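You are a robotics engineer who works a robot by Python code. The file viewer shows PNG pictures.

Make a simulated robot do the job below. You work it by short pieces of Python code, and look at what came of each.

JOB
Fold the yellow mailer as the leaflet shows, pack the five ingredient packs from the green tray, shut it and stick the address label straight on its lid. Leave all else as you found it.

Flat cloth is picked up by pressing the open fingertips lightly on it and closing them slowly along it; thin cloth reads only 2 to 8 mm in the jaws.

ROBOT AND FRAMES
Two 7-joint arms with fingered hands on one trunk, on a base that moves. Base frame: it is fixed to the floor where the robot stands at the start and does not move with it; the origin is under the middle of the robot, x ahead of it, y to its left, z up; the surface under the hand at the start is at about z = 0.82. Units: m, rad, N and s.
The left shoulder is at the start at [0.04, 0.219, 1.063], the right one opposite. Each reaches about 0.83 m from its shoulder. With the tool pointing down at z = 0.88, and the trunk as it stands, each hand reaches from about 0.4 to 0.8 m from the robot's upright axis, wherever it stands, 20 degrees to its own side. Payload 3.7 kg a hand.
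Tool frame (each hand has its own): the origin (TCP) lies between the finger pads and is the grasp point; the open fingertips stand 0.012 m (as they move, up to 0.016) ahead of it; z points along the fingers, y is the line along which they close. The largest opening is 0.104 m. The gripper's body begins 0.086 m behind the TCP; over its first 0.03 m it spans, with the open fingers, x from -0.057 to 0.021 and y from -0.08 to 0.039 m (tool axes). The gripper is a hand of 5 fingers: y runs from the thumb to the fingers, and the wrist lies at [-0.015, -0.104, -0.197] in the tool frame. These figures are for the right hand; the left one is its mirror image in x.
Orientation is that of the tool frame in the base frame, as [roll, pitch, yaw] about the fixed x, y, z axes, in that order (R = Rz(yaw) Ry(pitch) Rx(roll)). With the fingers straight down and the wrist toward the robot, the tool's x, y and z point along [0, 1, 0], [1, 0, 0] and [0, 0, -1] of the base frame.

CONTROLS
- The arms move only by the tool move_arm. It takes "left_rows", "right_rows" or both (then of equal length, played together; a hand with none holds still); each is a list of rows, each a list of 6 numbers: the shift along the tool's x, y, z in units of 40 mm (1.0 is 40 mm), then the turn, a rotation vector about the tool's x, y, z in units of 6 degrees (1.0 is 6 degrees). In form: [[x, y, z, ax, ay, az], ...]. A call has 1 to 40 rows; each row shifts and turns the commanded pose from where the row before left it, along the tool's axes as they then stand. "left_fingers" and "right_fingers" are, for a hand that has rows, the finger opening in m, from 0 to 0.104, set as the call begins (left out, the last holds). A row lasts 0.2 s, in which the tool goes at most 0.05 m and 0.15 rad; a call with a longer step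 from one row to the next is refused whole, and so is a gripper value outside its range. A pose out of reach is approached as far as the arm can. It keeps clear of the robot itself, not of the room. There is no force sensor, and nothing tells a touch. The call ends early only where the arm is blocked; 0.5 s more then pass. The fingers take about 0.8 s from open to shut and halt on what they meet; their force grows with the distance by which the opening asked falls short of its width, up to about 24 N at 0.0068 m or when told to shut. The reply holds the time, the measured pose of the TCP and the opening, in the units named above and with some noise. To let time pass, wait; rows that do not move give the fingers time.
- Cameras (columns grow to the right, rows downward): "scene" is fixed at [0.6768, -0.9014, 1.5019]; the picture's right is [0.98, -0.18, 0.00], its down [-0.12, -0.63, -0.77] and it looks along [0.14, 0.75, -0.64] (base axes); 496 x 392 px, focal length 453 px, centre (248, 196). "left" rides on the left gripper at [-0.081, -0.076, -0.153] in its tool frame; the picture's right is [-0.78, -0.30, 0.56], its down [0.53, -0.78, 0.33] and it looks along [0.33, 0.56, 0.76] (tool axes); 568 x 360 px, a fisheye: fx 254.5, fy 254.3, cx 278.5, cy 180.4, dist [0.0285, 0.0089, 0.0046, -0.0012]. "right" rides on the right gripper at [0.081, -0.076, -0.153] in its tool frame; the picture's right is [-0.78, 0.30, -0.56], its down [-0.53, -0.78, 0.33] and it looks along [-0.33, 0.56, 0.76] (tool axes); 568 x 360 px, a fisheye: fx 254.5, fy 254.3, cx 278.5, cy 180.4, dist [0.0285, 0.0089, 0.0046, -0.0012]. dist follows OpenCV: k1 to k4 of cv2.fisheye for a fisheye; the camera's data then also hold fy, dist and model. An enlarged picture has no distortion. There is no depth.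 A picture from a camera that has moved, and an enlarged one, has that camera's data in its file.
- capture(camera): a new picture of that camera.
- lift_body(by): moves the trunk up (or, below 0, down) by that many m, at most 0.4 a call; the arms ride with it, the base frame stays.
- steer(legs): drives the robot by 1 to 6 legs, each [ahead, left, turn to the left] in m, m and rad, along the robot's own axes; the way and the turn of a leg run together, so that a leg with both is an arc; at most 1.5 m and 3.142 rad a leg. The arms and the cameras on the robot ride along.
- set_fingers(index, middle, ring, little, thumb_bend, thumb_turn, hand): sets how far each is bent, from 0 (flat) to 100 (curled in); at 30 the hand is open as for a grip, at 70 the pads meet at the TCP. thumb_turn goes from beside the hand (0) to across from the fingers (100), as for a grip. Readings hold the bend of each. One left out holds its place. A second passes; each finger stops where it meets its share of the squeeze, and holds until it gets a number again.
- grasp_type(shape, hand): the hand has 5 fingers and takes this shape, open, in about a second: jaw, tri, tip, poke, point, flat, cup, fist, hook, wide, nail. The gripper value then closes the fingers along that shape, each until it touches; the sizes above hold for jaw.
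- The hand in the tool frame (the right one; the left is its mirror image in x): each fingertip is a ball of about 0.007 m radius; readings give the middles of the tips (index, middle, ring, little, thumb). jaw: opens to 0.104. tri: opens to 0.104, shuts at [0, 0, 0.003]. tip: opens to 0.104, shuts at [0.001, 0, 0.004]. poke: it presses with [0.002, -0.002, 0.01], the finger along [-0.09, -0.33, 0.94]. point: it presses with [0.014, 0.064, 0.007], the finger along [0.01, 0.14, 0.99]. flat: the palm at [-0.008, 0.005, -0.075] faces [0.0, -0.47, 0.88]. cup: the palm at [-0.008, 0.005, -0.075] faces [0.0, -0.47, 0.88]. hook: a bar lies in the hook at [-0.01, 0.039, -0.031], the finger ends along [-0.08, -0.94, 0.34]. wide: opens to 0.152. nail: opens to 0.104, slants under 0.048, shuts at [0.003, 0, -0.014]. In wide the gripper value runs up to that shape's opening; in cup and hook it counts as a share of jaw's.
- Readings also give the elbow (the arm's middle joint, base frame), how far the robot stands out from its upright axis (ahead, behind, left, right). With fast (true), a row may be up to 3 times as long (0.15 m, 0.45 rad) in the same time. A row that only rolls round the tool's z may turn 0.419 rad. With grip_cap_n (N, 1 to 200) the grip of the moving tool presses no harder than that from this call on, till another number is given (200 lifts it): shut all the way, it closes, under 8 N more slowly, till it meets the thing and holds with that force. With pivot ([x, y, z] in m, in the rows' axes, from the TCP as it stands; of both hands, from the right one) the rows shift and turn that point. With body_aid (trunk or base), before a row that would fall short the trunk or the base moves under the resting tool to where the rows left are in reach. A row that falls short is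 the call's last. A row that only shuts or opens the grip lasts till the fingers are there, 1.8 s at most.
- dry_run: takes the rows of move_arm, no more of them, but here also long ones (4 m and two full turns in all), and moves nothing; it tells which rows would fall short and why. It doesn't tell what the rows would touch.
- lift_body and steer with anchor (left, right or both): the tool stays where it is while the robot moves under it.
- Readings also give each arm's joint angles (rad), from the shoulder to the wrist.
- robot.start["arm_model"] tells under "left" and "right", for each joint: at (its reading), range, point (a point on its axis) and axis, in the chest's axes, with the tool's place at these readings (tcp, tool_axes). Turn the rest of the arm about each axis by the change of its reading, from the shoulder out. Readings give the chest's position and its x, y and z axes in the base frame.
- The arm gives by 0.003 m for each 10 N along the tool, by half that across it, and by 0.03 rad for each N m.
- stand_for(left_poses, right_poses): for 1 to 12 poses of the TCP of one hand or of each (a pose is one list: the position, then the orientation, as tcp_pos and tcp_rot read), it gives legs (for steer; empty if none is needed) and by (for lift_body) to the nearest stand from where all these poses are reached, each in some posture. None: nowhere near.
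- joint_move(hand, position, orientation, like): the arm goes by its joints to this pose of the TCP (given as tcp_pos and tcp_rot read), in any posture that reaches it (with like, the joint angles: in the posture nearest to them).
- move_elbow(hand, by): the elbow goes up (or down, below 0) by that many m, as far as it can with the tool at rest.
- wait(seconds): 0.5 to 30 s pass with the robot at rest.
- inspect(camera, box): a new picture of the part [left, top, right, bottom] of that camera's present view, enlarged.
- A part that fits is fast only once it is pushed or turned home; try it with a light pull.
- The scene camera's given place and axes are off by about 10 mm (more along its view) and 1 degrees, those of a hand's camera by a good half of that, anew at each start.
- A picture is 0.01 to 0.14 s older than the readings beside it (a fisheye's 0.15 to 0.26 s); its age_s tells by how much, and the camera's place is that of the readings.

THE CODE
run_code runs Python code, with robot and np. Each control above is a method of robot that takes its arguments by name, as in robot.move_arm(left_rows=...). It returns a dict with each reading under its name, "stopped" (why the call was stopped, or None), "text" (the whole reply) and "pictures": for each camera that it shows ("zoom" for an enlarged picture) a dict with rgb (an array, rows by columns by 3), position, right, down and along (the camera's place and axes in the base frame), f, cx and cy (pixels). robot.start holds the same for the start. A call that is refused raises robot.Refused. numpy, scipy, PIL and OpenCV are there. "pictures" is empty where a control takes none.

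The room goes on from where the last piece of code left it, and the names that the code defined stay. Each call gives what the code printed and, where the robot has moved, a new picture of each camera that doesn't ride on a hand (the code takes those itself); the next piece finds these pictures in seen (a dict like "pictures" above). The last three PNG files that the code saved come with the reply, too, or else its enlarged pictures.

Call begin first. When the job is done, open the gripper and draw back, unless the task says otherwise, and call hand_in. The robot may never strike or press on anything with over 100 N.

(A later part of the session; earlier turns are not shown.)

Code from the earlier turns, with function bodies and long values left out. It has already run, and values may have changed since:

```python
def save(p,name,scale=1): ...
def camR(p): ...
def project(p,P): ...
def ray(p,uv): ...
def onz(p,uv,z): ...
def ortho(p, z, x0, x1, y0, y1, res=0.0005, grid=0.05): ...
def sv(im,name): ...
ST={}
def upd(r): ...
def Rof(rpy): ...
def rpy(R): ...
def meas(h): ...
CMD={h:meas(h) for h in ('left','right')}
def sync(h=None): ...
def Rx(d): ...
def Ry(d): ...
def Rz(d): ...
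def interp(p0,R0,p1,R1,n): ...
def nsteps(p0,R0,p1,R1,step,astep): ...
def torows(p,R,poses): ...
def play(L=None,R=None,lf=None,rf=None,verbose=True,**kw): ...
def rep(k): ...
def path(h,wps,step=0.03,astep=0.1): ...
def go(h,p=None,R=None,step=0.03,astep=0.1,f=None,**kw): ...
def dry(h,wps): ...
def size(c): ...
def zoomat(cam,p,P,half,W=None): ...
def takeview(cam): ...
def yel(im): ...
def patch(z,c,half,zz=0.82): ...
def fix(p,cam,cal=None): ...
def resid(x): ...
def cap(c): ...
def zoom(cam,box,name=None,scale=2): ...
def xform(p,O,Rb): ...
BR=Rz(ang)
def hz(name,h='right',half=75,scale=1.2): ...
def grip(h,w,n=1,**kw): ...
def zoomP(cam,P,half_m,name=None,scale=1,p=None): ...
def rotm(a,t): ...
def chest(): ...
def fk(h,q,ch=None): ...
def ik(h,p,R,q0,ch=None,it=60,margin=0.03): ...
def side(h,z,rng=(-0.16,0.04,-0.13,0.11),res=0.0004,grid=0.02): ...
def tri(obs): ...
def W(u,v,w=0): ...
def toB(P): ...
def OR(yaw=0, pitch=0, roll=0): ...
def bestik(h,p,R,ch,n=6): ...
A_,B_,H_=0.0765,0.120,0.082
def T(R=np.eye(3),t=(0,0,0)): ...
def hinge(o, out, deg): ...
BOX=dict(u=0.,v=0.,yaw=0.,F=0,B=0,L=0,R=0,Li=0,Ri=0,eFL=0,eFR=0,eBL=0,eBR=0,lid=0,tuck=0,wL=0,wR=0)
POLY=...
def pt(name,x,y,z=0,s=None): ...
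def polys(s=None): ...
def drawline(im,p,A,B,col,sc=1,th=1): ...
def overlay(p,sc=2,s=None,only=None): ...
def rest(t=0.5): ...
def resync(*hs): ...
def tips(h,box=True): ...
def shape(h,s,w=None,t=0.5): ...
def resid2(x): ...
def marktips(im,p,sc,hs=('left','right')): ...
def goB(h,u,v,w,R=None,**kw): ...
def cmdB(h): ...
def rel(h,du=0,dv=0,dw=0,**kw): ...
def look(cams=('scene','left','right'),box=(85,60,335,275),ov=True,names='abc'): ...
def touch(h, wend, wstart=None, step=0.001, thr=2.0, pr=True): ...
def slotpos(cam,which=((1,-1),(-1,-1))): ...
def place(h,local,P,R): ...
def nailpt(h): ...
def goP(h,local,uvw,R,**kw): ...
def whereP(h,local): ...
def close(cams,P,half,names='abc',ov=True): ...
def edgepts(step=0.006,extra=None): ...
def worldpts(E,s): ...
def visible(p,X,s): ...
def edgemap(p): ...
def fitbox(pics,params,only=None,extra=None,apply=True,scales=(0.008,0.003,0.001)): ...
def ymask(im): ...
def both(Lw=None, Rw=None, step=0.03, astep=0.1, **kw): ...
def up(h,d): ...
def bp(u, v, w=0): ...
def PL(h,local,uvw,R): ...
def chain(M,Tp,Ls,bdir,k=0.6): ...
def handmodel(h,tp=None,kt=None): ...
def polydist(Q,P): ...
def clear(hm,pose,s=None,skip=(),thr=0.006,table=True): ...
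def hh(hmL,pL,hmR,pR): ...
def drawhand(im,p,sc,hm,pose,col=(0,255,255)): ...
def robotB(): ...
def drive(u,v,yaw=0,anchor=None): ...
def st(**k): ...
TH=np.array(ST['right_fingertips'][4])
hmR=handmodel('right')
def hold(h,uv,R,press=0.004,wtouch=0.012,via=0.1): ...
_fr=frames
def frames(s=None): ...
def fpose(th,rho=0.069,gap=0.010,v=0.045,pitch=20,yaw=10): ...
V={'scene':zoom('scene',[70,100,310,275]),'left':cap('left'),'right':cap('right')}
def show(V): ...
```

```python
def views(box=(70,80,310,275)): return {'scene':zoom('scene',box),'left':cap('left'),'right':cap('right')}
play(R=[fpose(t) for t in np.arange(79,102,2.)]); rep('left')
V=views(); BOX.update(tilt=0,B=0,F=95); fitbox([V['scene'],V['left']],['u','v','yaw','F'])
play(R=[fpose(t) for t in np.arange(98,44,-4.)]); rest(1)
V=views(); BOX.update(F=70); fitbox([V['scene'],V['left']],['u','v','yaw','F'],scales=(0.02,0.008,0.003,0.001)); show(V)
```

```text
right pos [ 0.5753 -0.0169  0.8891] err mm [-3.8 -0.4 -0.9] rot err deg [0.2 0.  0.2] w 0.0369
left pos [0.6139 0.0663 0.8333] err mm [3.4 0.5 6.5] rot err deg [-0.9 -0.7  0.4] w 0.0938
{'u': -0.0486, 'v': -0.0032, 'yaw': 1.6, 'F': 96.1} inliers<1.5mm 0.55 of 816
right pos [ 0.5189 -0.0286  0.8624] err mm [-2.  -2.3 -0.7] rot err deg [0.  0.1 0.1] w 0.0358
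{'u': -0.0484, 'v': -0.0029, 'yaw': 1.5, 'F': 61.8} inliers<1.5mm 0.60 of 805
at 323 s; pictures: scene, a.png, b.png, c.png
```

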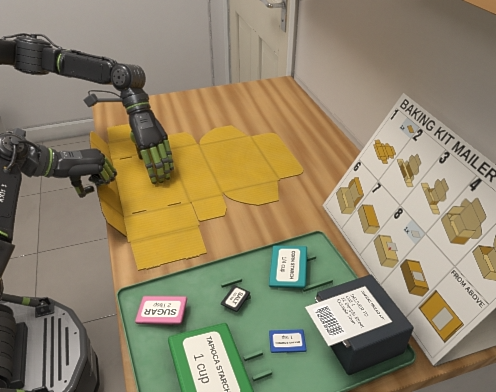

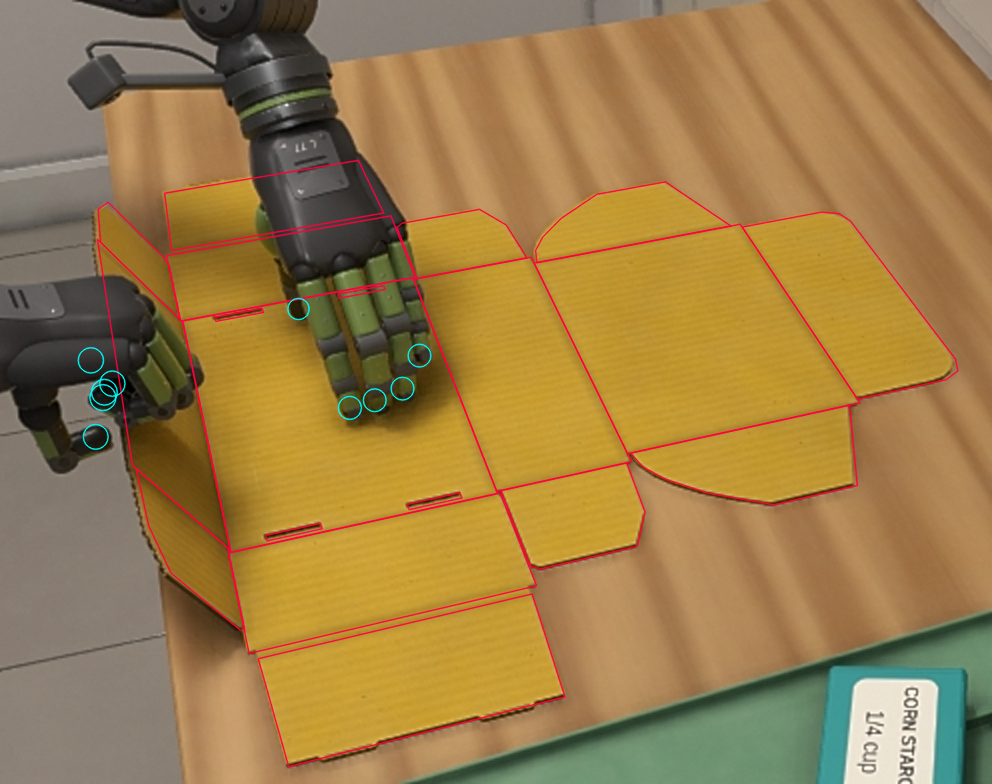

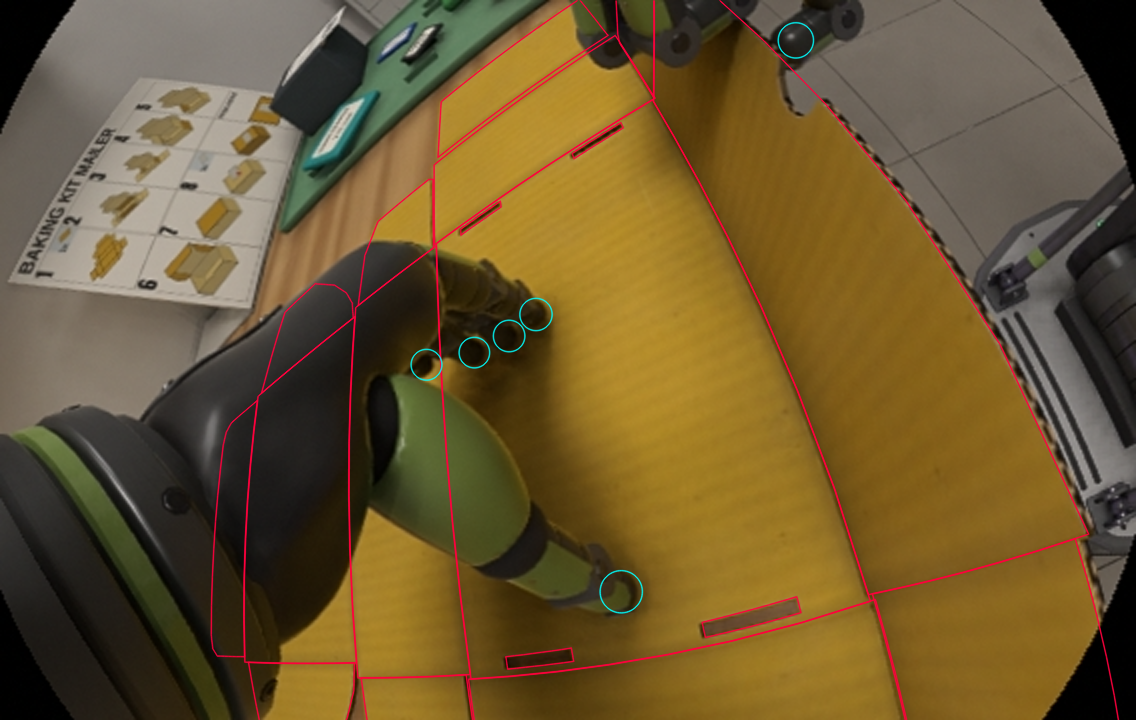

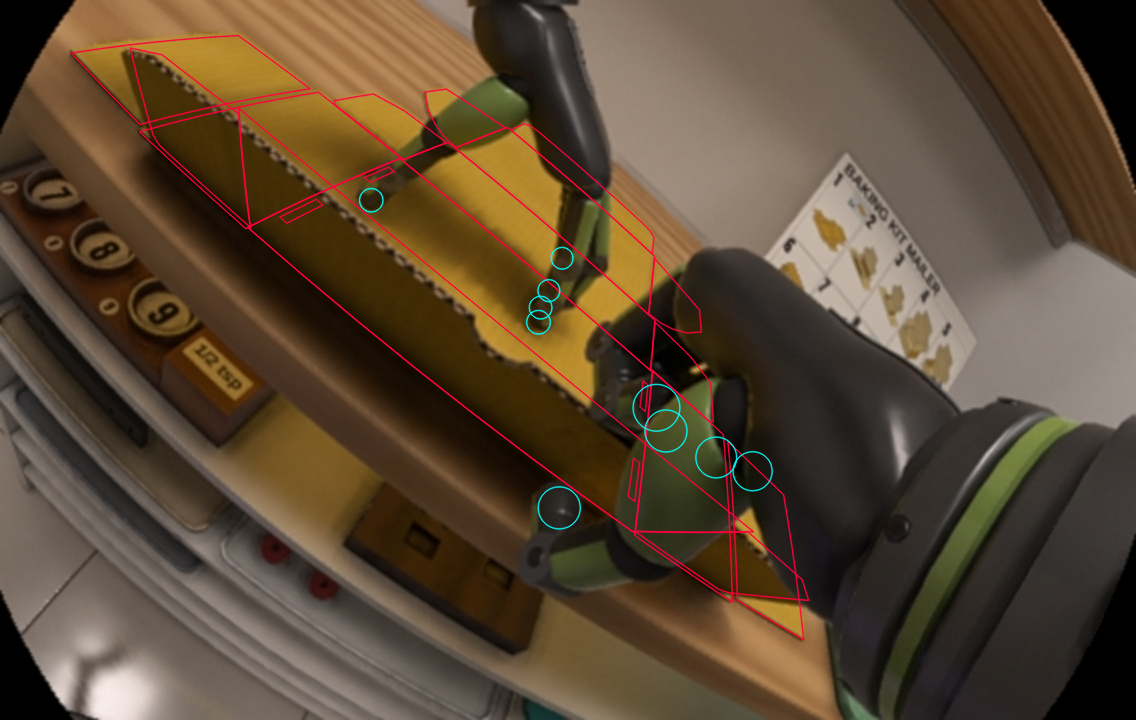

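```python
rel('right',-0.005,0,0.035,step=0.01); rest(3)
V=views(); fitbox([V['scene'],V['left'],V['right']],['u','v','yaw','F']); show(V)
print(clear(hmR,meas('right')))
```

```text
right pos [ 0.5143 -0.0285  0.8961] err mm [-1.7 -1.7 -2. ] rot err deg [0.  0.1 0.1] w 0.0358
{'u': -0.0481, 'v': -0.0029, 'yaw': 1.5, 'F': 60.3} inliers<1.5mm 0.53 of 1316
{}
at 329 s; pictures: scene, a.png, b.png, c.png
```

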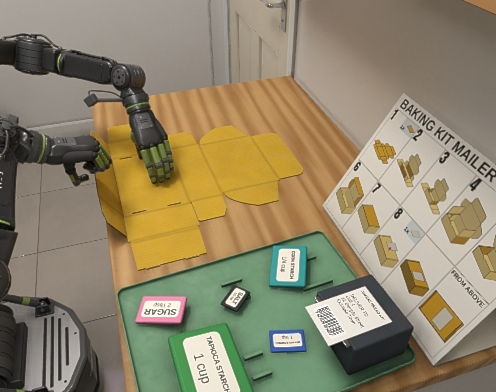

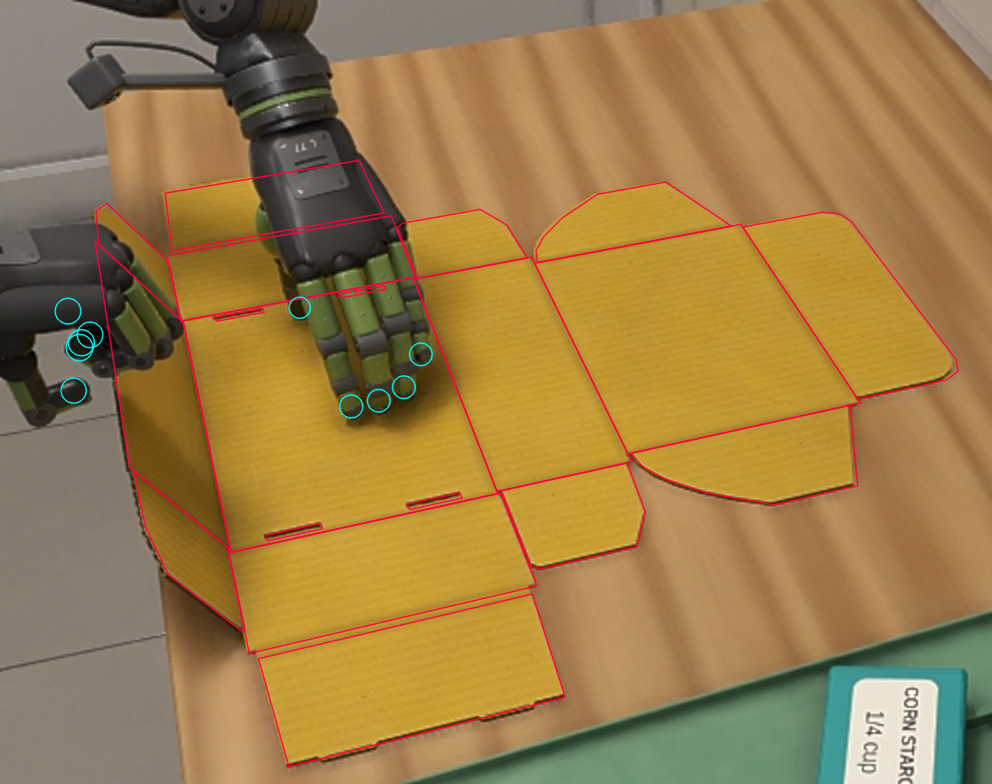

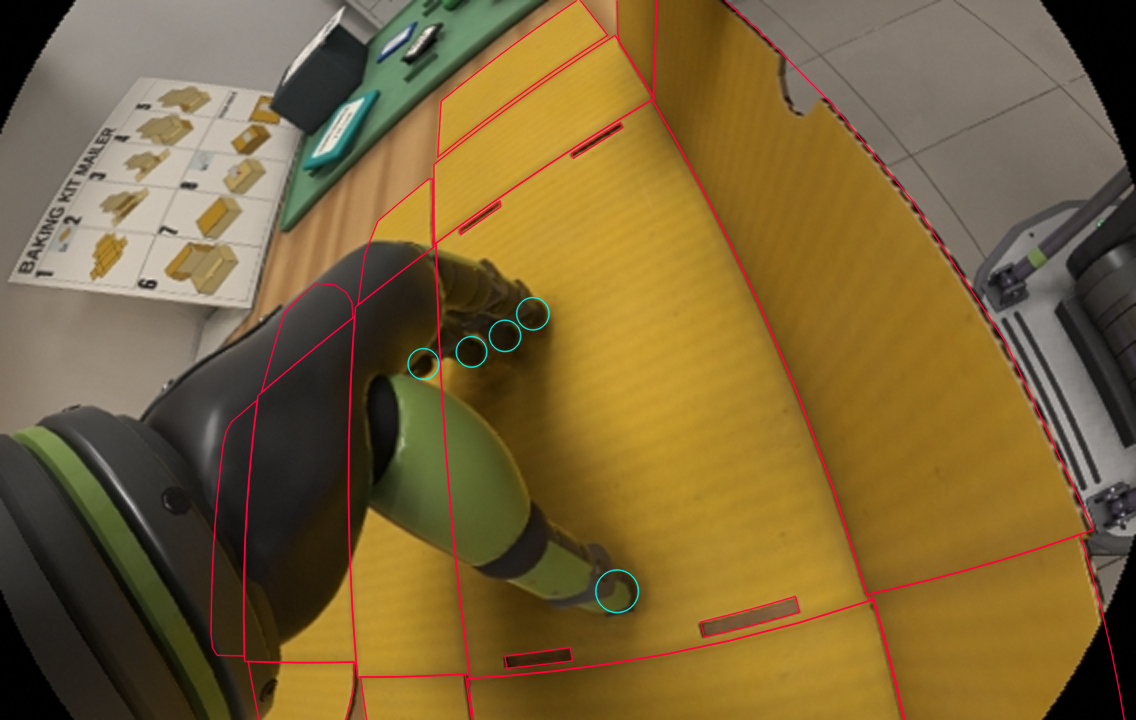

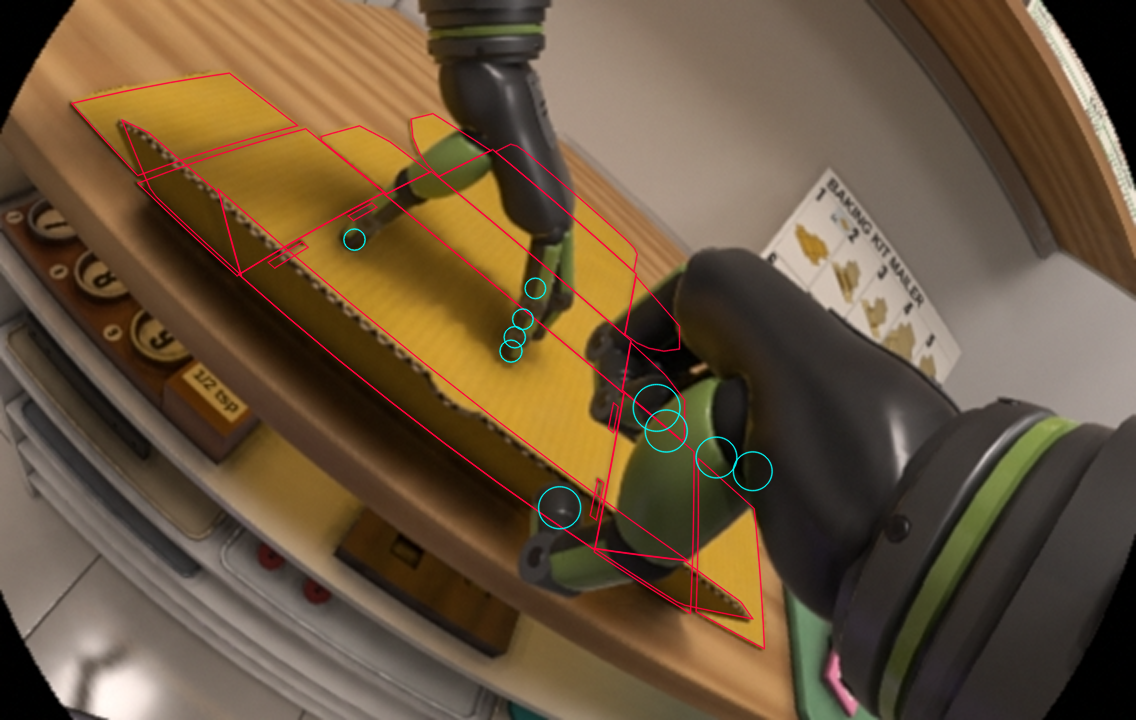

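```python
rel('right',-0.02,0,0.04); shape('right','jaw',0.05,1.0)
Rp=OR(BOX['yaw'],90-BOX['F']); Pp=pt('F',0.056,0.0,-0.001); zt=Rp[:,2]
hmR=handmodel('right'); print(clear(hmR,(Pp,Rp)),hh(handmodel('left'),meas('left'),hmR,(Pp,Rp)))
print(dry('right',[(Pp-0.07*zt,Rp),(Pp,Rp),(Pp+[0,0,0.1],OR(BOX['yaw'],18))])[:150])
rel('left',0,0,0.03,step=0.005); rel('left',0,0.03,0.09)
go('left',W(0.02,0.30,0.16),OR(-85,0))
shape('left','flat',t=1.0); print(ST['left_fingertips'],ST['left_bend'])
go('right',Pp-0.07*zt,Rp); resync(); go('right',Pp,Rp,step=0.012)
V=views(); fitbox(list(V.values()),['u','v','yaw','F']); show(V)
```

```text
right pos [ 0.494  -0.0293  0.9366] err mm [-2.1 -0.2 -1.5] rot err deg [0.2 0.2 0.1] w 0.0358
{} (56, 'palm', 'middle2')
every row is in reach
right fingertips at the last pose, as now bent (base frame): [[0.537, 0.023, 0.976], [0.539, 0.006, 0.976], [0.541, -0.009, 0.98
left pos [0.6121 0.0664 0.8557] err mm [ 1.6  0.6 -1.1] rot err deg [ 0.  -0.   0.1] w 0.094
left pos [0.6089 0.0966 0.9472] err mm [1.7 1.  0.4] rot err deg [-0.  -0.1  0.1] w 0.094
left pos [0.6502 0.3388 0.9823] err mm [ 3.3  1.7 -0.5] rot err deg [0.  0.1 0.1] w 0.094
[[-0.0124, 0.0941, -0.0205], [0.0099, 0.1061, -0.019], [0.0326, 0.0985, -0.0231], [0.0549, 0.075, -0.0351], [-0.0415, 0.0572, -0.0466]] [1.0, 0.0, 0.0, 1.0, 70.0, 0.0]
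right pos [0.474  0.0085 0.9309] err mm [-0.4 -0.9 -0.8] rot err deg [-0.1 -0.  -0.1] w 0.0493
right pos [0.5081 0.0147 0.8712] err mm [-0.6  0.6  0.3] rot err deg [-0.1 -0.  -0.1] w 0.0493
{'u': -0.0481, 'v': -0.0025, 'yaw': 1.5, 'F': 60.8} inliers<1.5mm 0.55 of 1426
at 348 s; pictures: scene, a.png, b.png, c.png
```

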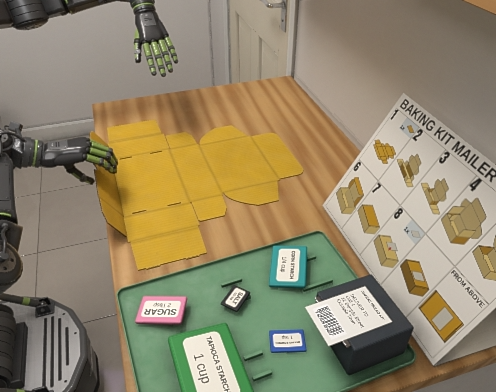

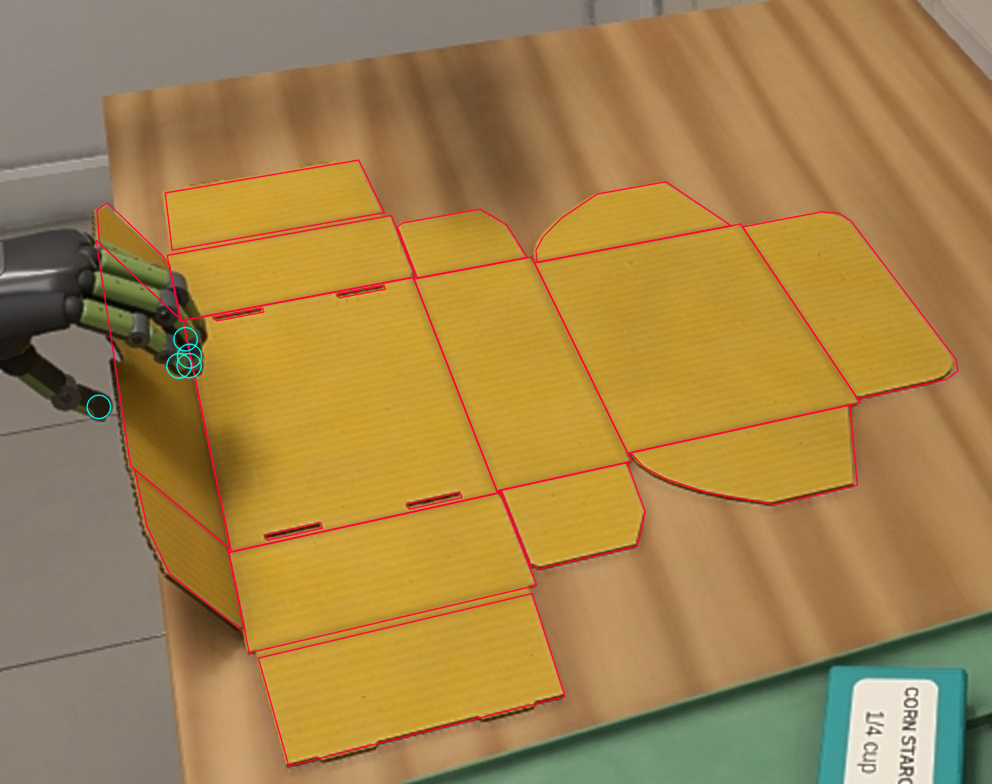

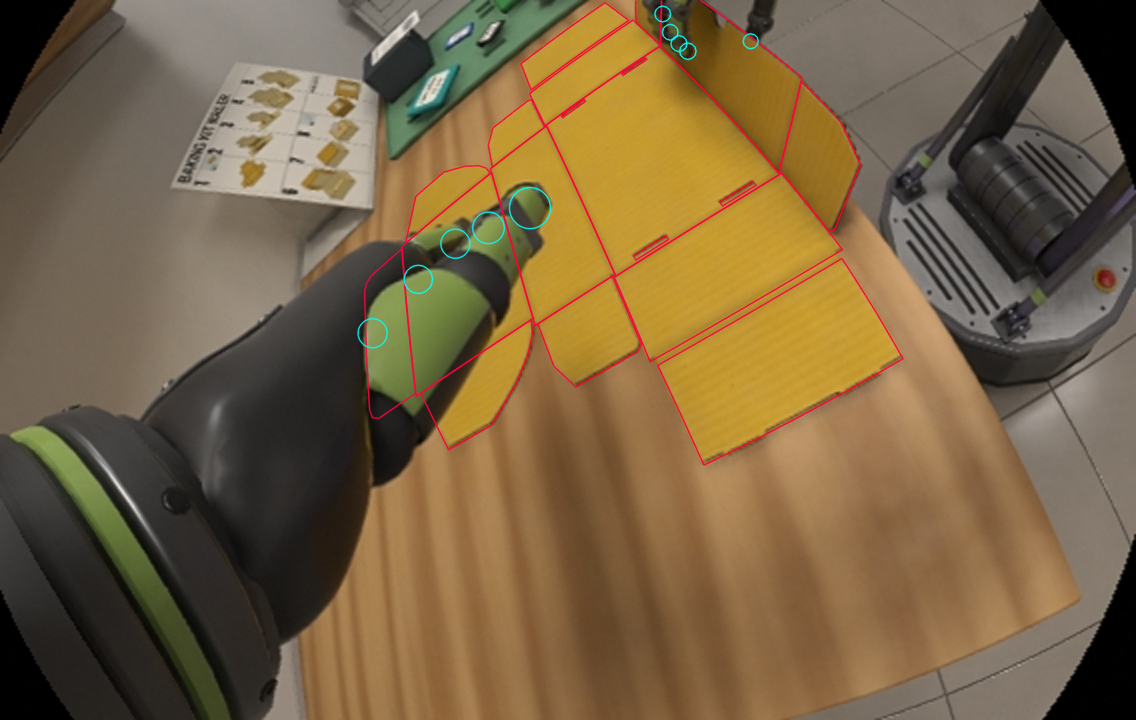

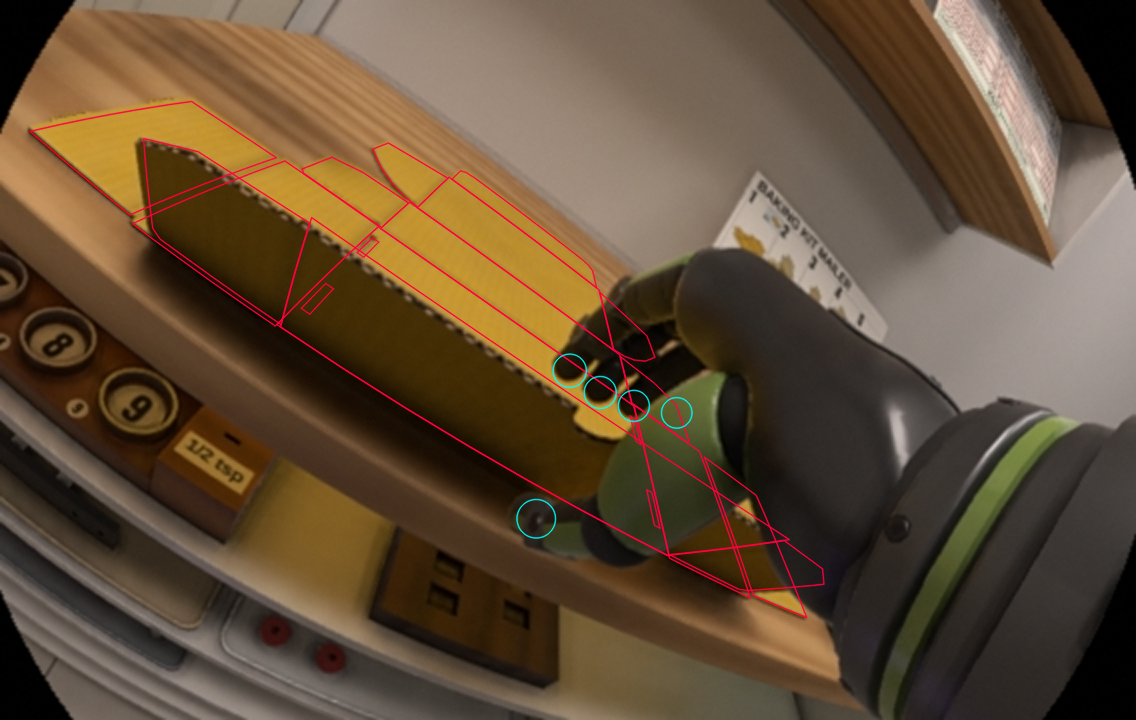

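```python
FLATL=np.array(ST['left_fingertips']); hmF=handmodel('left'); TL=FLATL[4].copy()
JAW={'right':np.array([[0.0065,0.0579,0.0037],[-0.011,0.0592,0.0043],[-0.0282,0.0581,-0.0002],[-0.0432,0.0574,-0.0195],[-0.0002,-0.0602,0.0024]])}; JAW['left']=JAW['right']*[-1,1,1]
def mind(hm,pose,s,names):
    S,N=hm; X=pose[0]+S[:,:3]@pose[1].T; Fm=frames(s); best=9
    for k in names:
        Q=(X-Fm[k][:3,3])@Fm[k][:3,:3]; best=min(best,(polydist(Q,POLY[k])-S[:,3]).min())
    return best
def behind(hm,local,panel,x,y,R,s,names=None,gap=0):
    # place the point 'local' behind the panel's outer face and bring it up till the hand touches
    names=names or [panel]; Fm=frames(s); n=Fm[panel][:3,2]; P=pt(panel,x,y,-0.08,s); pose=(P-R@local,R)
    for _ in range(30):
        d=mind(hm,pose,s,names)-gap
        if abs(d)<1e-4: break
        pose=(pose[0]+n*d*0.9,R)
    return pose
def bpose(th,rho=None):
    rho=rho or np.interp(th,[10,40,70],[0.085,0.075,0.07]); yaw=np.interp(th,[10,50],[-95,-105]); pit=np.interp(th,[10,60,120],[24,24,15])
    return behind(hmF,TL,'B',rho,0.085,OR(yaw+BOX['yaw'],pit),st(B=th),['B','lid'])
BP={}
for th in (12,20,30,45,60,75,90,105,125):
    BP[th]=P=bpose(th); print(th,toB(P[0]),clear(hmF,P,st(B=th)))
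hmJ=handmodel('right',JAW['right'])
for yaw in (30,45,60,75):
  for u,v in((-0.02,0.03),(-0.03,0.02),(-0.035,0.0)):
    H=(W(*bp(u,v,0.012)),OR(yaw)); print(yaw,u,v,np.round([(np.linalg.inv(frames()['base'])@np.r_[H[0]+H[1]@JAW['right'][i],1])[:2] for i in(0,4)],3).tolist(),clear(hmJ,H,st(B=125,F=60),skip=['base'],table=False,thr=0.015),hh(hmF,BP[125],hmJ,H))
```

```text
12 [ 0.1553  0.1159 -0.0668] {'index1-lid': 0.0, 'palm-lid': 2.9, 'index2-lid': 4.4, 'middle1-lid': 4.8, 'middle1-wL': 4.4, 'palm-wL': -6.4, 'thumb1-wL': -0.7, 'index1-wL': -0.9, 'wrist-wL': -1.8, 'middle1-table': -2.5, 'middle2-table': -7.8, 'ring3-table': -7.0, 'little2-table': -6.4, 'ring2-table': -7.8, 'middle3-table': -7.0, 'thumb2-table': -6.2, 'palm-table': 3.1, 'thumb1-table': -5.1, 'thumb3-table': -7.6, 'little1-table': -1.6, 'little3-table': -7.0, 'index1-table': 3.5, 'index2-table': -5.9, 'index3-table': -7.0, 'ring1-table': -2.2, 'wrist-table': 3.0}
20 [ 0.1514  0.1143 -0.0508] {'thumb2-B': 5.4, 'thumb3-B': 4.4, 'thumb3-lid': 4.4, 'palm-lid': 2.2, 'thumb2-lid': 3.6, 'index1-lid': 0.0, 'index2-lid': 3.5, 'thumb2-wL': 3.9, 'palm-wL': -4.0, 'thumb1-wL': 0.6, 'index1-wL': -0.5, 'wrist-wL': -2.1, 'middle3-table': 4.7, 'ring3-table': 5.4, 'index3-table': 3.0}
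30 [ 0.1438  0.1121 -0.0348] {'thumb2-B': 1.8, 'thumb3-B': 0.1, 'thumb3-lid': 0.7, 'palm-lid': 3.4, 'thumb2-lid': 1.0, 'index1-lid': 2.8, 'index2-lid': 4.2, 'thumb3-wL': 3.9, 'palm-wL': -0.4, 'thumb1-wL': 2.6, 'thumb2-wL': 1.9, 'index1-wL': 2.7, 'wrist-wL': 2.7}
45 [ 0.132   0.1088 -0.0199] {'thumb2-B': 3.8, 'thumb3-B': 0.1, 'thumb2-lid': 3.8, 'thumb3-lid': 2.8, 'thumb2-wL': 5.7}
60 [ 0.1175  0.1074 -0.0082] {'thumb3-B': 0.1, 'thumb3-lid': 4.7}
75 [0.1014 0.1094 0.0011] {'thumb3-B': 0.1}
90 [0.0842 0.1114 0.0075] {'thumb3-B': 0.1}
105 [0.0663 0.1133 0.0092] {'thumb3-B': 0.1}
125 [0.0434 0.115  0.0037] {'thumb3-B': 0.1}
30 -0.02 0.03 [[0.028, 0.063], [-0.073, 0.001]] {'thumb2-F': 12.8, 'thumb3-F': 0.0, 'middle2-B': -8.1, 'middle1-B': -8.8, 'ring3-B': 2.1, 'little2-B': -8.6, 'ring2-B': -8.5, 'middle3-B': 8.2, 'little1-B': -9.3, 'little3-B': -5.8, 'index1-B': 8.7, 'index2-B': 11.6, 'ring1-B': -7.3, 'middle2-lid': 10.3, 'middle1-lid': -7.9, 'little2-lid': -0.8, 'ring2-lid': 10.0, 'palm-lid': -10.8, 'little1-lid': -8.1, 'index1-lid': 1.8, 'index2-lid': 13.7, 'ring1-lid': -7.2, 'wrist-lid': -12.0, 'wrist-tuck': -19.9} (4, 'index3', 'ring2')
30 -0.03 0.02 [[0.018, 0.053], [-0.083, -0.009]] {'thumb2-F': 4.1, 'thumb3-F': -8.7, 'middle1-B': -0.6, 'middle2-B': 0.1, 'ring3-B': 10.3, 'little2-B': -0.8, 'ring2-B': -2.8, 'little1-B': -1.6, 'little3-B': 2.4, 'ring1-B': -3.6, 'middle1-lid': 0.1, 'middle2-lid': 7.2, 'little2-lid': -0.5, 'ring2-lid': 5.5, 'palm-lid': -7.0, 'little1-lid': -5.6, 'index1-lid': 10.0, 'ring1-lid': -3.8, 'wrist-lid': -2.6, 'wrist-tuck': -11.7} (16, 'index3', 'middle1')
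30 -0.035 0.0 [[0.013, 0.033], [-0.088, -0.029]] {'thumb2-F': -0.2, 'thumb3-F': -8.5, 'middle1-B': 3.5, 'middle2-B': 4.2, 'ring3-B': 14.4, 'little2-B': 3.3, 'ring2-B': 1.3, 'little1-B': 2.6, 'little3-B': 6.5, 'ring1-B': 0.6, 'middle1-lid': 4.0, 'middle2-lid': 7.9, 'little2-lid': 3.3, 'ring2-lid': 5.5, 'palm-lid': -2.9, 'little1-lid': -1.5, 'index1-lid': 14.1, 'ring1-lid': 0.3, 'wrist-lid': 1.5, 'wrist-tuck': -7.6} (24, 'index3', 'middle1')
45 -0.02 0.03 [[0.018, 0.075], [-0.064, -0.012]] {'thumb3-F': 8.1, 'middle1-B': -3.4, 'middle2-B': -2.1, 'ring3-B': 4.8, 'little2-B': -8.8, 'ring2-B': -8.7, 'middle3-B': 14.4, 'little1-B': -6.6, 'little3-B': -7.0, 'ring1-B': -9.4, 'middle1-lid': -4.6, 'middle2-lid': 7.5, 'little2-lid': 1.4, 'ring2-lid': 8.4, 'palm-lid': -13.8, 'little1-lid': -4.7, 'index1-lid': 7.3, 'ring1-lid': -7.5, 'wrist-lid': -27.9, 'wrist-tuck': -35.5} (2, 'index3', 'little2')
45 -0.03 0.02 [[0.008, 0.065], [-0.074, -0.022]] {'thumb2-F': 11.1, 'thumb3-F': -0.6, 'middle1-B': 5.0, 'middle2-B': 6.1, 'ring3-B': 13.0, 'little2-B': -3.5, 'ring2-B': -0.7, 'little1-B': -5.1, 'little3-B': 1.2, 'ring1-B': -2.4, 'middle1-lid': 3.6, 'middle2-lid': 8.7, 'little2-lid': -2.1, 'ring2-lid': 5.2, 'palm-lid': -11.4, 'little1-lid': -9.2, 'ring1-lid': -5.3, 'wrist-lid': -18.2, 'wrist-tuck': -27.3} (14, 'index3', 'little3')
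45 -0.035 0.0 [[0.003, 0.045], [-0.079, -0.042]] {'thumb2-F': 6.8, 'thumb3-F': -4.9, 'middle1-B': 9.3, 'middle2-B': 10.2, 'little2-B': 0.6, 'ring2-B': 3.4, 'little1-B': -0.3, 'little3-B': 5.3, 'ring1-B': 1.8, 'middle1-lid': 7.7, 'middle2-lid': 11.2, 'little2-lid': 0.7, 'ring2-lid': 6.1, 'palm-lid': -8.5, 'little1-lid': -6.6, 'ring1-lid': -1.2, 'wrist-lid': -13.3, 'wrist-tuck': -23.2, 'wrist-wR': 8.3} (25, 'index3', 'ring2')
60 -0.02 0.03 [[0.005, 0.083], [-0.051, -0.021]] {'middle1-B': 4.6, 'middle2-B': 6.9, 'ring3-B': 11.0, 'little2-B': -8.2, 'ring2-B': -3.4, 'little1-B': -7.3, 'little3-B': -4.5, 'ring1-B': -7.3, 'middle1-lid': -0.7, 'middle2-lid': 9.1, 'little2-lid': 0.9, 'cam-lid': 1.7, 'ring2-lid': 5.6, 'palm-lid': -15.5, 'little1-lid': -4.4, 'index1-lid': 13.7, 'ring1-lid': -9.5, 'wrist-lid': -44.9, 'wrist-tuck': -43.2, 'cam-tuck': 3.9, 'wrist-wR': 1.7} (9, 'index3', 'little2')
60 -0.03 0.02 [[-0.005, 0.073], [-0.061, -0.031]] {'thumb3-F': 10.0, 'middle1-B': 13.6, 'little2-B': -2.9, 'ring2-B': 4.8, 'little1-B': -4.9, 'little3-B': 3.6, 'ring1-B': 2.0, 'middle1-lid': 7.5, 'little2-lid': -1.8, 'cam-lid': 9.9, 'ring2-lid': 6.8, 'palm-lid': -12.3, 'little1-lid': -9.1, 'ring1-lid': -4.5, 'wrist-lid': -36.9, 'wrist-tuck': -46.6, 'cam-tuck': 10.0, 'wrist-wR': -3.3} (15, 'index3', 'little2')
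60 -0.035 0.0 [[-0.01, 0.053], [-0.066, -0.051]] {'thumb3-F': 5.7, 'little2-B': 1.2, 'ring2-B': 8.9, 'little3-B': 7.7, 'little1-B': -0.1, 'ring1-B': 6.6, 'middle1-lid': 11.6, 'little2-lid': 1.3, 'cam-lid': 14.0, 'ring2-lid': 9.5, 'palm-lid': -11.7, 'little1-lid': -9.2, 'ring1-lid': -0.4, 'wrist-lid': -32.5, 'wrist-tuck': -42.5, 'cam-tuck': 14.0, 'wrist-wR': -12.3} (22, 'index3', 'little3')
75 -0.02 0.03 [[-0.01, 0.087], [-0.037, -0.028]] {'little2-B': -7.2, 'ring2-B': 5.0, 'little3-B': 1.5, 'little1-B': -9.2, 'ring1-B': 0.4, 'middle1-lid': 4.6, 'little2-lid': -1.9, 'cam-lid': -9.0, 'ring2-lid': 6.9, 'palm-lid': -16.2, 'thumb1-lid': 10.7, 'little1-lid': -7.2, 'ring1-lid': -9.2, 'wrist-lid': -32.1, 'wrist-tuck': -21.5, 'cam-tuck': 2.7, 'wrist-wR': -2.6} (9, 'thumb3', 'ring1')
75 -0.03 0.02 [[-0.02, 0.077], [-0.047, -0.038]] {'little2-B': 1.0, 'ring2-B': 13.2, 'little3-B': 9.7, 'little1-B': -1.1, 'ring1-B': 10.1, 'middle1-lid': 12.8, 'little2-lid': 1.0, 'cam-lid': -5.7, 'ring2-lid': 13.3, 'palm-lid': -15.1, 'little1-lid': -9.4, 'ring1-lid': -1.6, 'wrist-lid': -40.3, 'wrist-tuck': -29.7, 'cam-tuck': 2.9, 'wrist-wR': -12.9} (22, 'thumb3', 'ring1')
75 -0.035 0.0 [[-0.025, 0.057], [-0.052, -0.058]] {'ring1-B': 15.0, 'little3-B': 13.7, 'little2-B': 5.2, 'little1-B': 3.8, 'little2-lid': 5.1, 'cam-lid': -1.6, 'palm-lid': -12.1, 'little1-lid': -9.1, 'ring1-lid': 2.5, 'wrist-lid': -39.1, 'wrist-tuck': -33.8, 'cam-tuck': 2.8, 'wrist-wR': -24.1} (27, 'index3', 'little2')
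at 348 s; pictures: none, as the robot has not moved
```

```python
FLATR=FLATL*[-1,1,1]; hmFR=handmodel('right',FLATR)
res_=[]
for pit in (0,-10,-20,-30):
  for yaw in (0,15):
    for u in (-0.02,-0.01,0.0,0.01,0.02):
        R=OR(yaw,pit); H=place('right',FLATR[1],W(*bp(u,0.06,0.007)),R)
        dF=mind(hmFR,H,st(F=60),['F','eFL','eFR']); dB=mind(hmFR,H,st(B=127,lid=5),['B','lid','tuck','wL','wR'])
        print(pit,yaw,u,round(dF*1e3),round(dB*1e3),np.round([toB(H[0]+R@t)[2]*1e3 for t in FLATR]),hh(hmF,BP[125],hmFR,H)[0])
```

```text
0 0 -0.02 -12 66 [10.  7. 11. 23. 34.] 74
0 0 -0.01 -12 58 [10.  7. 11. 23. 34.] 67
0 0 0.0 -10 50 [10.  7. 11. 23. 34.] 60
0 0 0.01 -7 42 [10.  7. 11. 23. 34.] 52
0 0 0.02 -3 34 [10.  7. 11. 23. 34.] 44
0 15 -0.02 -10 62 [10.  7. 11. 23. 34.] 74
0 15 -0.01 -12 54 [10.  7. 11. 23. 34.] 67
0 15 0.0 -13 45 [10.  7. 11. 23. 34.] 61
0 15 0.01 -8 36 [10.  7. 11. 23. 34.] 52
0 15 0.02 -3 28 [10.  7. 11. 23. 34.] 44
-10 0 -0.02 1 26 [12.  7. 12. 28. 43.] 73
-10 0 -0.01 7 16 [12.  7. 12. 28. 43.] 64
-10 0 0.0 12 6 [12.  7. 12. 28. 43.] 56
-10 0 0.01 18 -3 [12.  7. 12. 28. 43.] 47
-10 0 0.02 24 -13 [12.  7. 12. 28. 43.] 39
-10 15 -0.02 -2 20 [12.  7. 12. 28. 43.] 74
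-10 15 -0.01 4 10 [12.  7. 12. 28. 43.] 67
-10 15 0.0 10 0 [12.  7. 12. 28. 43.] 59
-10 15 0.01 17 -9 [12.  7. 12. 28. 43.] 51
-10 15 0.02 23 -18 [12.  7. 12. 28. 43.] 43
-20 0 -0.02 22 -16 [14.  7. 13. 33. 50.] 69
-20 0 -0.01 28 -23 [14.  7. 13. 33. 50.] 60
-20 0 0.0 35 -31 [14.  7. 13. 33. 50.] 51
-20 0 0.01 43 -38 [14.  7. 13. 33. 50.] 42
-20 0 0.02 49 -44 [14.  7. 13. 33. 50.] 32
-20 15 -0.02 17 -19 [14.  7. 13. 33. 50.] 73
-20 15 -0.01 24 -27 [14.  7. 13. 33. 50.] 65
-20 15 0.0 32 -34 [14.  7. 13. 33. 50.] 56
-20 15 0.01 39 -42 [14.  7. 13. 33. 50.] 47
-20 15 0.02 47 -41 [14.  7. 13. 33. 50.] 37
-30 0 -0.02 41 -37 [16.  7. 14. 36. 56.] 63
-30 0 -0.01 49 -38 [16.  7. 14. 36. 56.] 53
-30 0 0.0 57 -31 [16.  7. 14. 36. 56.] 43
-30 0 0.01 66 -27 [16.  7. 14. 36. 56.] 34
-30 0 0.02 74 -20 [16.  7. 14. 36. 56.] 24
-30 15 -0.02 34 -39 [16.  7. 14. 36. 56.] 68
-30 15 -0.01 42 -35 [16.  7. 14. 36. 56.] 59
-30 15 0.0 51 -28 [16.  7. 14. 36. 56.] 49
-30 15 0.01 60 -25 [16.  7. 14. 36. 56.] 39
-30 15 0.02 68 -17 [16.  7. 14. 36. 56.] 29
at 348 s; pictures: none, as the robot has not moved
```

```python
print(dry('left',[(BP[20][0]+BR@[0,0.13,0.1],BP[20][1]),(BP[20][0]+BR@[0,0.13,0.0],BP[20][1]),BP[20],BP[45],BP[75],BP[125]])[:400])
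grip('right',0.0,3); print(ST['right_fingertips'],ST['right_grip_width'])
F0=BOX['F']
def lev(a): return (pt('F',0.056,0.0,-0.001,st(F=a)),OR(BOX['yaw'],min(90-a,29+(F0-a)*0.7)))
play(R=[lev(a) for a in np.arange(F0-2,F0-25,-2.)]); rest()
V=views(); BOX.update(tilt=-12,F=50,B=-3,lid=-1); fitbox([V['scene'],V['left']],['u','v','yaw','F','tilt','B','lid'],scales=(0.02,0.008,0.003,0.001)); show(V)
```

```text
left hand would fall short: row 1, 2, 3, 4, 5, 6 (row 1: the arm is stretched; short by 0.163 m and 0.419 rad; no clear posture reaches the last pose from here; it does with the base 0.1 m ahead and 0.0 to the left; it does with the tool turned by [0.314, -0.401, 0.105] rad about the base axes; with body_aid the robot looks for a place from which the rows are in reach)
left fingertips at the last 
[[0.0033, 0.0036, 0.0024], [-0.0094, 0.0028, 0.0036], [-0.0265, 0.0024, 0.0004], [-0.0432, 0.0007, -0.0124], [0.0011, -0.0089, 0.002]] 0.0
right pos [0.4891 0.0131 0.8598] err mm [-3.   0.8  4.2] rot err deg [-0.1 -0.4  0.3] w 0.0
{'u': -0.052, 'v': -0.011, 'yaw': -3.3, 'F': 41.2, 'tilt': -0.1, 'B': -0.8, 'lid': -210.8} inliers<1.5mm 0.50 of 778
at 355 s; pictures: scene, a.png, b.png, c.png
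```

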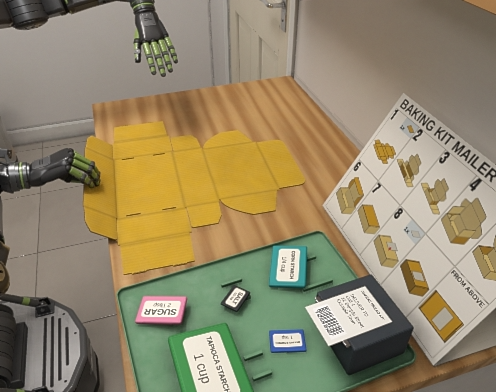

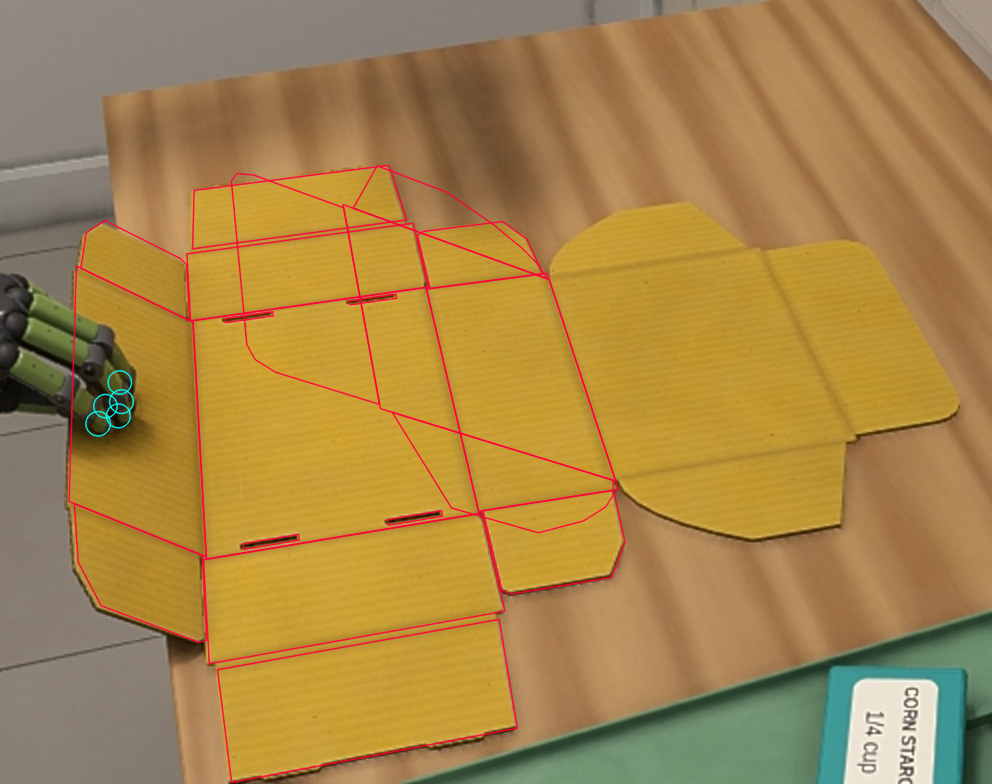

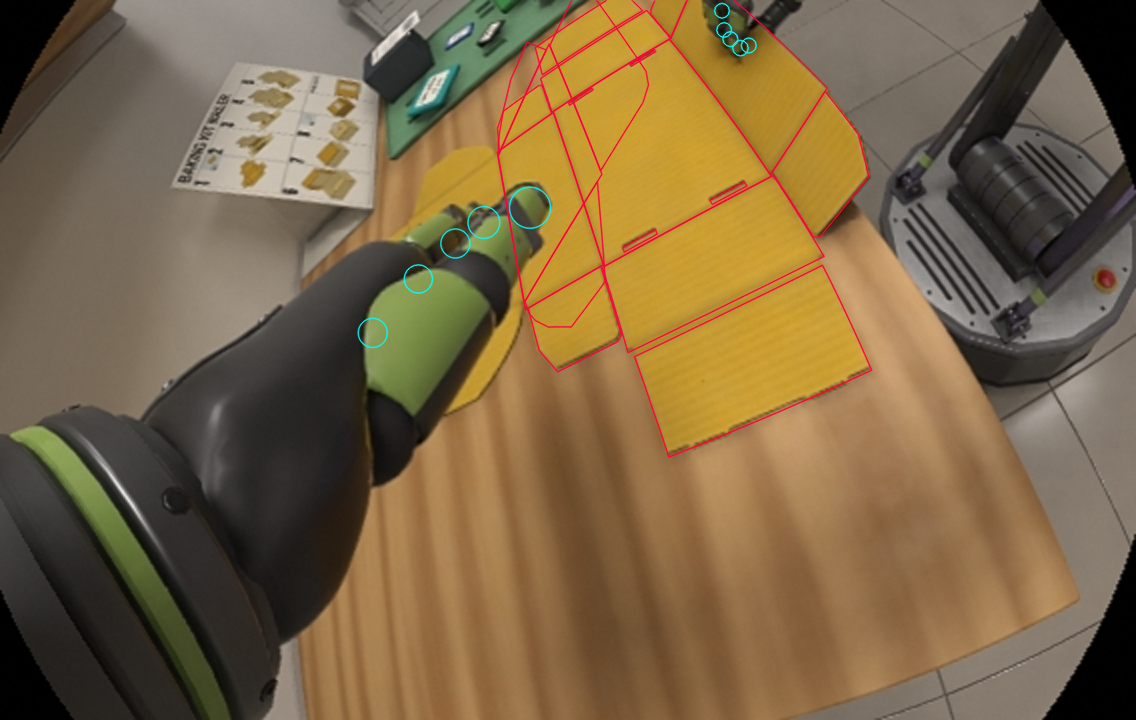

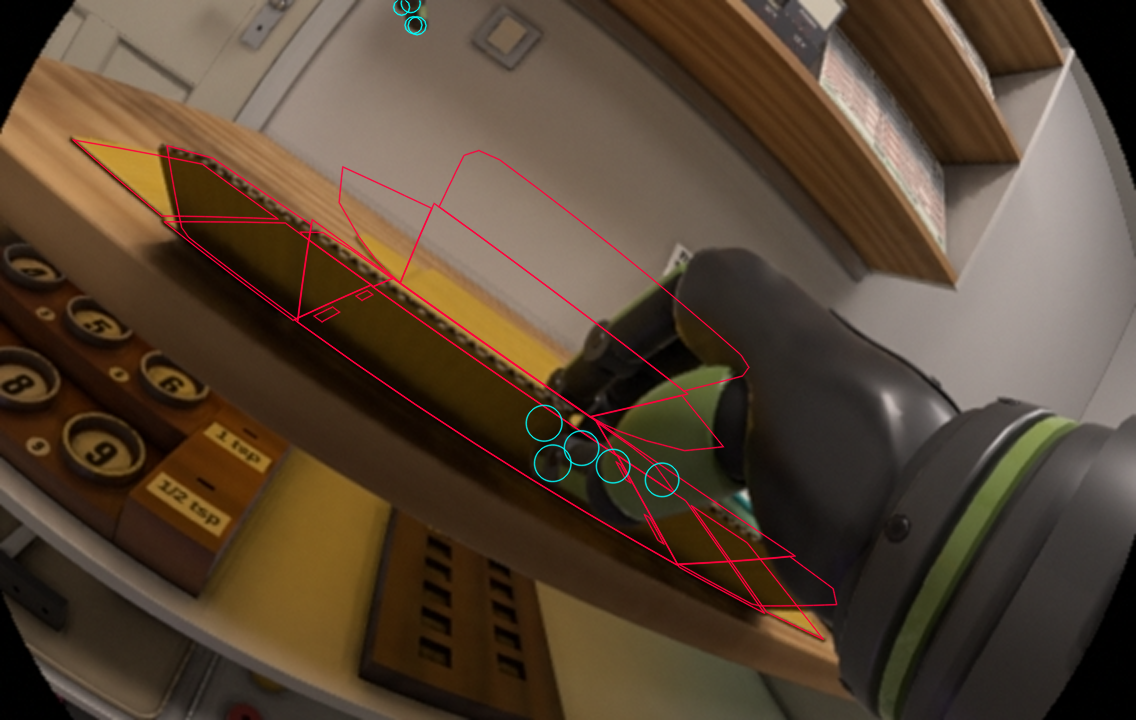

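```python
BOX.update(tilt=0,B=0,lid=0)
play(R=[(pt('F',0.056,0.0,-0.001,st(F=a,u=-0.0481,v=-0.0025,yaw=1.5)),OR(1.5,29+(F0-a)*0.7)) for a in np.arange(F0-21,F0+0.1,3.)]); rest()
V=views(); BOX.update(F=60); fitbox([V['scene'],V['left']],['u','v','yaw','F'])
def rel2box():
    b=frames()['base']; p,R=CMD['right']; return np.linalg.inv(b)@T(R,p)
G=rel2box(); s0=dict(BOX)
def carry(u,v,yaw):
    M=frames(st(u=u,v=v,yaw=yaw))['base']@G; return (M[:3,3],M[:3,:3])
ks=np.linspace(0,1,46)[1:]
PATH=[carry(np.interp(k,[0,0.4,1],[s0['u'],-0.035,-0.066]),np.interp(k,[0,0.3,1],[s0['v'],0.02,0.02]),s0['yaw']+(90-s0['yaw'])*k) for k in ks]
print(dry('right',PATH[4::5])[:300])
play(R=PATH[:22]); BOX.update(u=-0.04,v=0.02,yaw=42); V=views((70,60,330,275)); fitbox([V['scene'],V['left']],['u','v','yaw','F'],scales=(0.02,0.008,0.003,0.001)); show(V)
```

```text
right pos [0.5088 0.0152 0.8728] err mm [-0.4  0.6  1.6] rot err deg [-0.  -0.2  0.4] w 0.0
{'u': -0.0498, 'v': -0.0143, 'yaw': -4.7, 'F': 62.4} inliers<1.5mm 0.61 of 948
every row is in reach
right fingertips at the last pose, as now bent (base frame): [[0.596, -0.049, 0.87], [0.614, -0.046, 0.87], [0.629, -0.046, 0.873], [0.646, -0.049, 0.884], [0.604, -0.059, 0.866]]
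right pos [ 0.5499 -0.0239  0.8726] err mm [0.7 0.2 1.4] rot err deg [ 0.1  0.  -0. ] w 0.0
{'u': -0.0268, 'v': 0.0015, 'yaw': 29.6, 'F': 61.5} inliers<1.5mm 0.50 of 1001
at 363 s; pictures: scene, a.png, b.png, c.png
```

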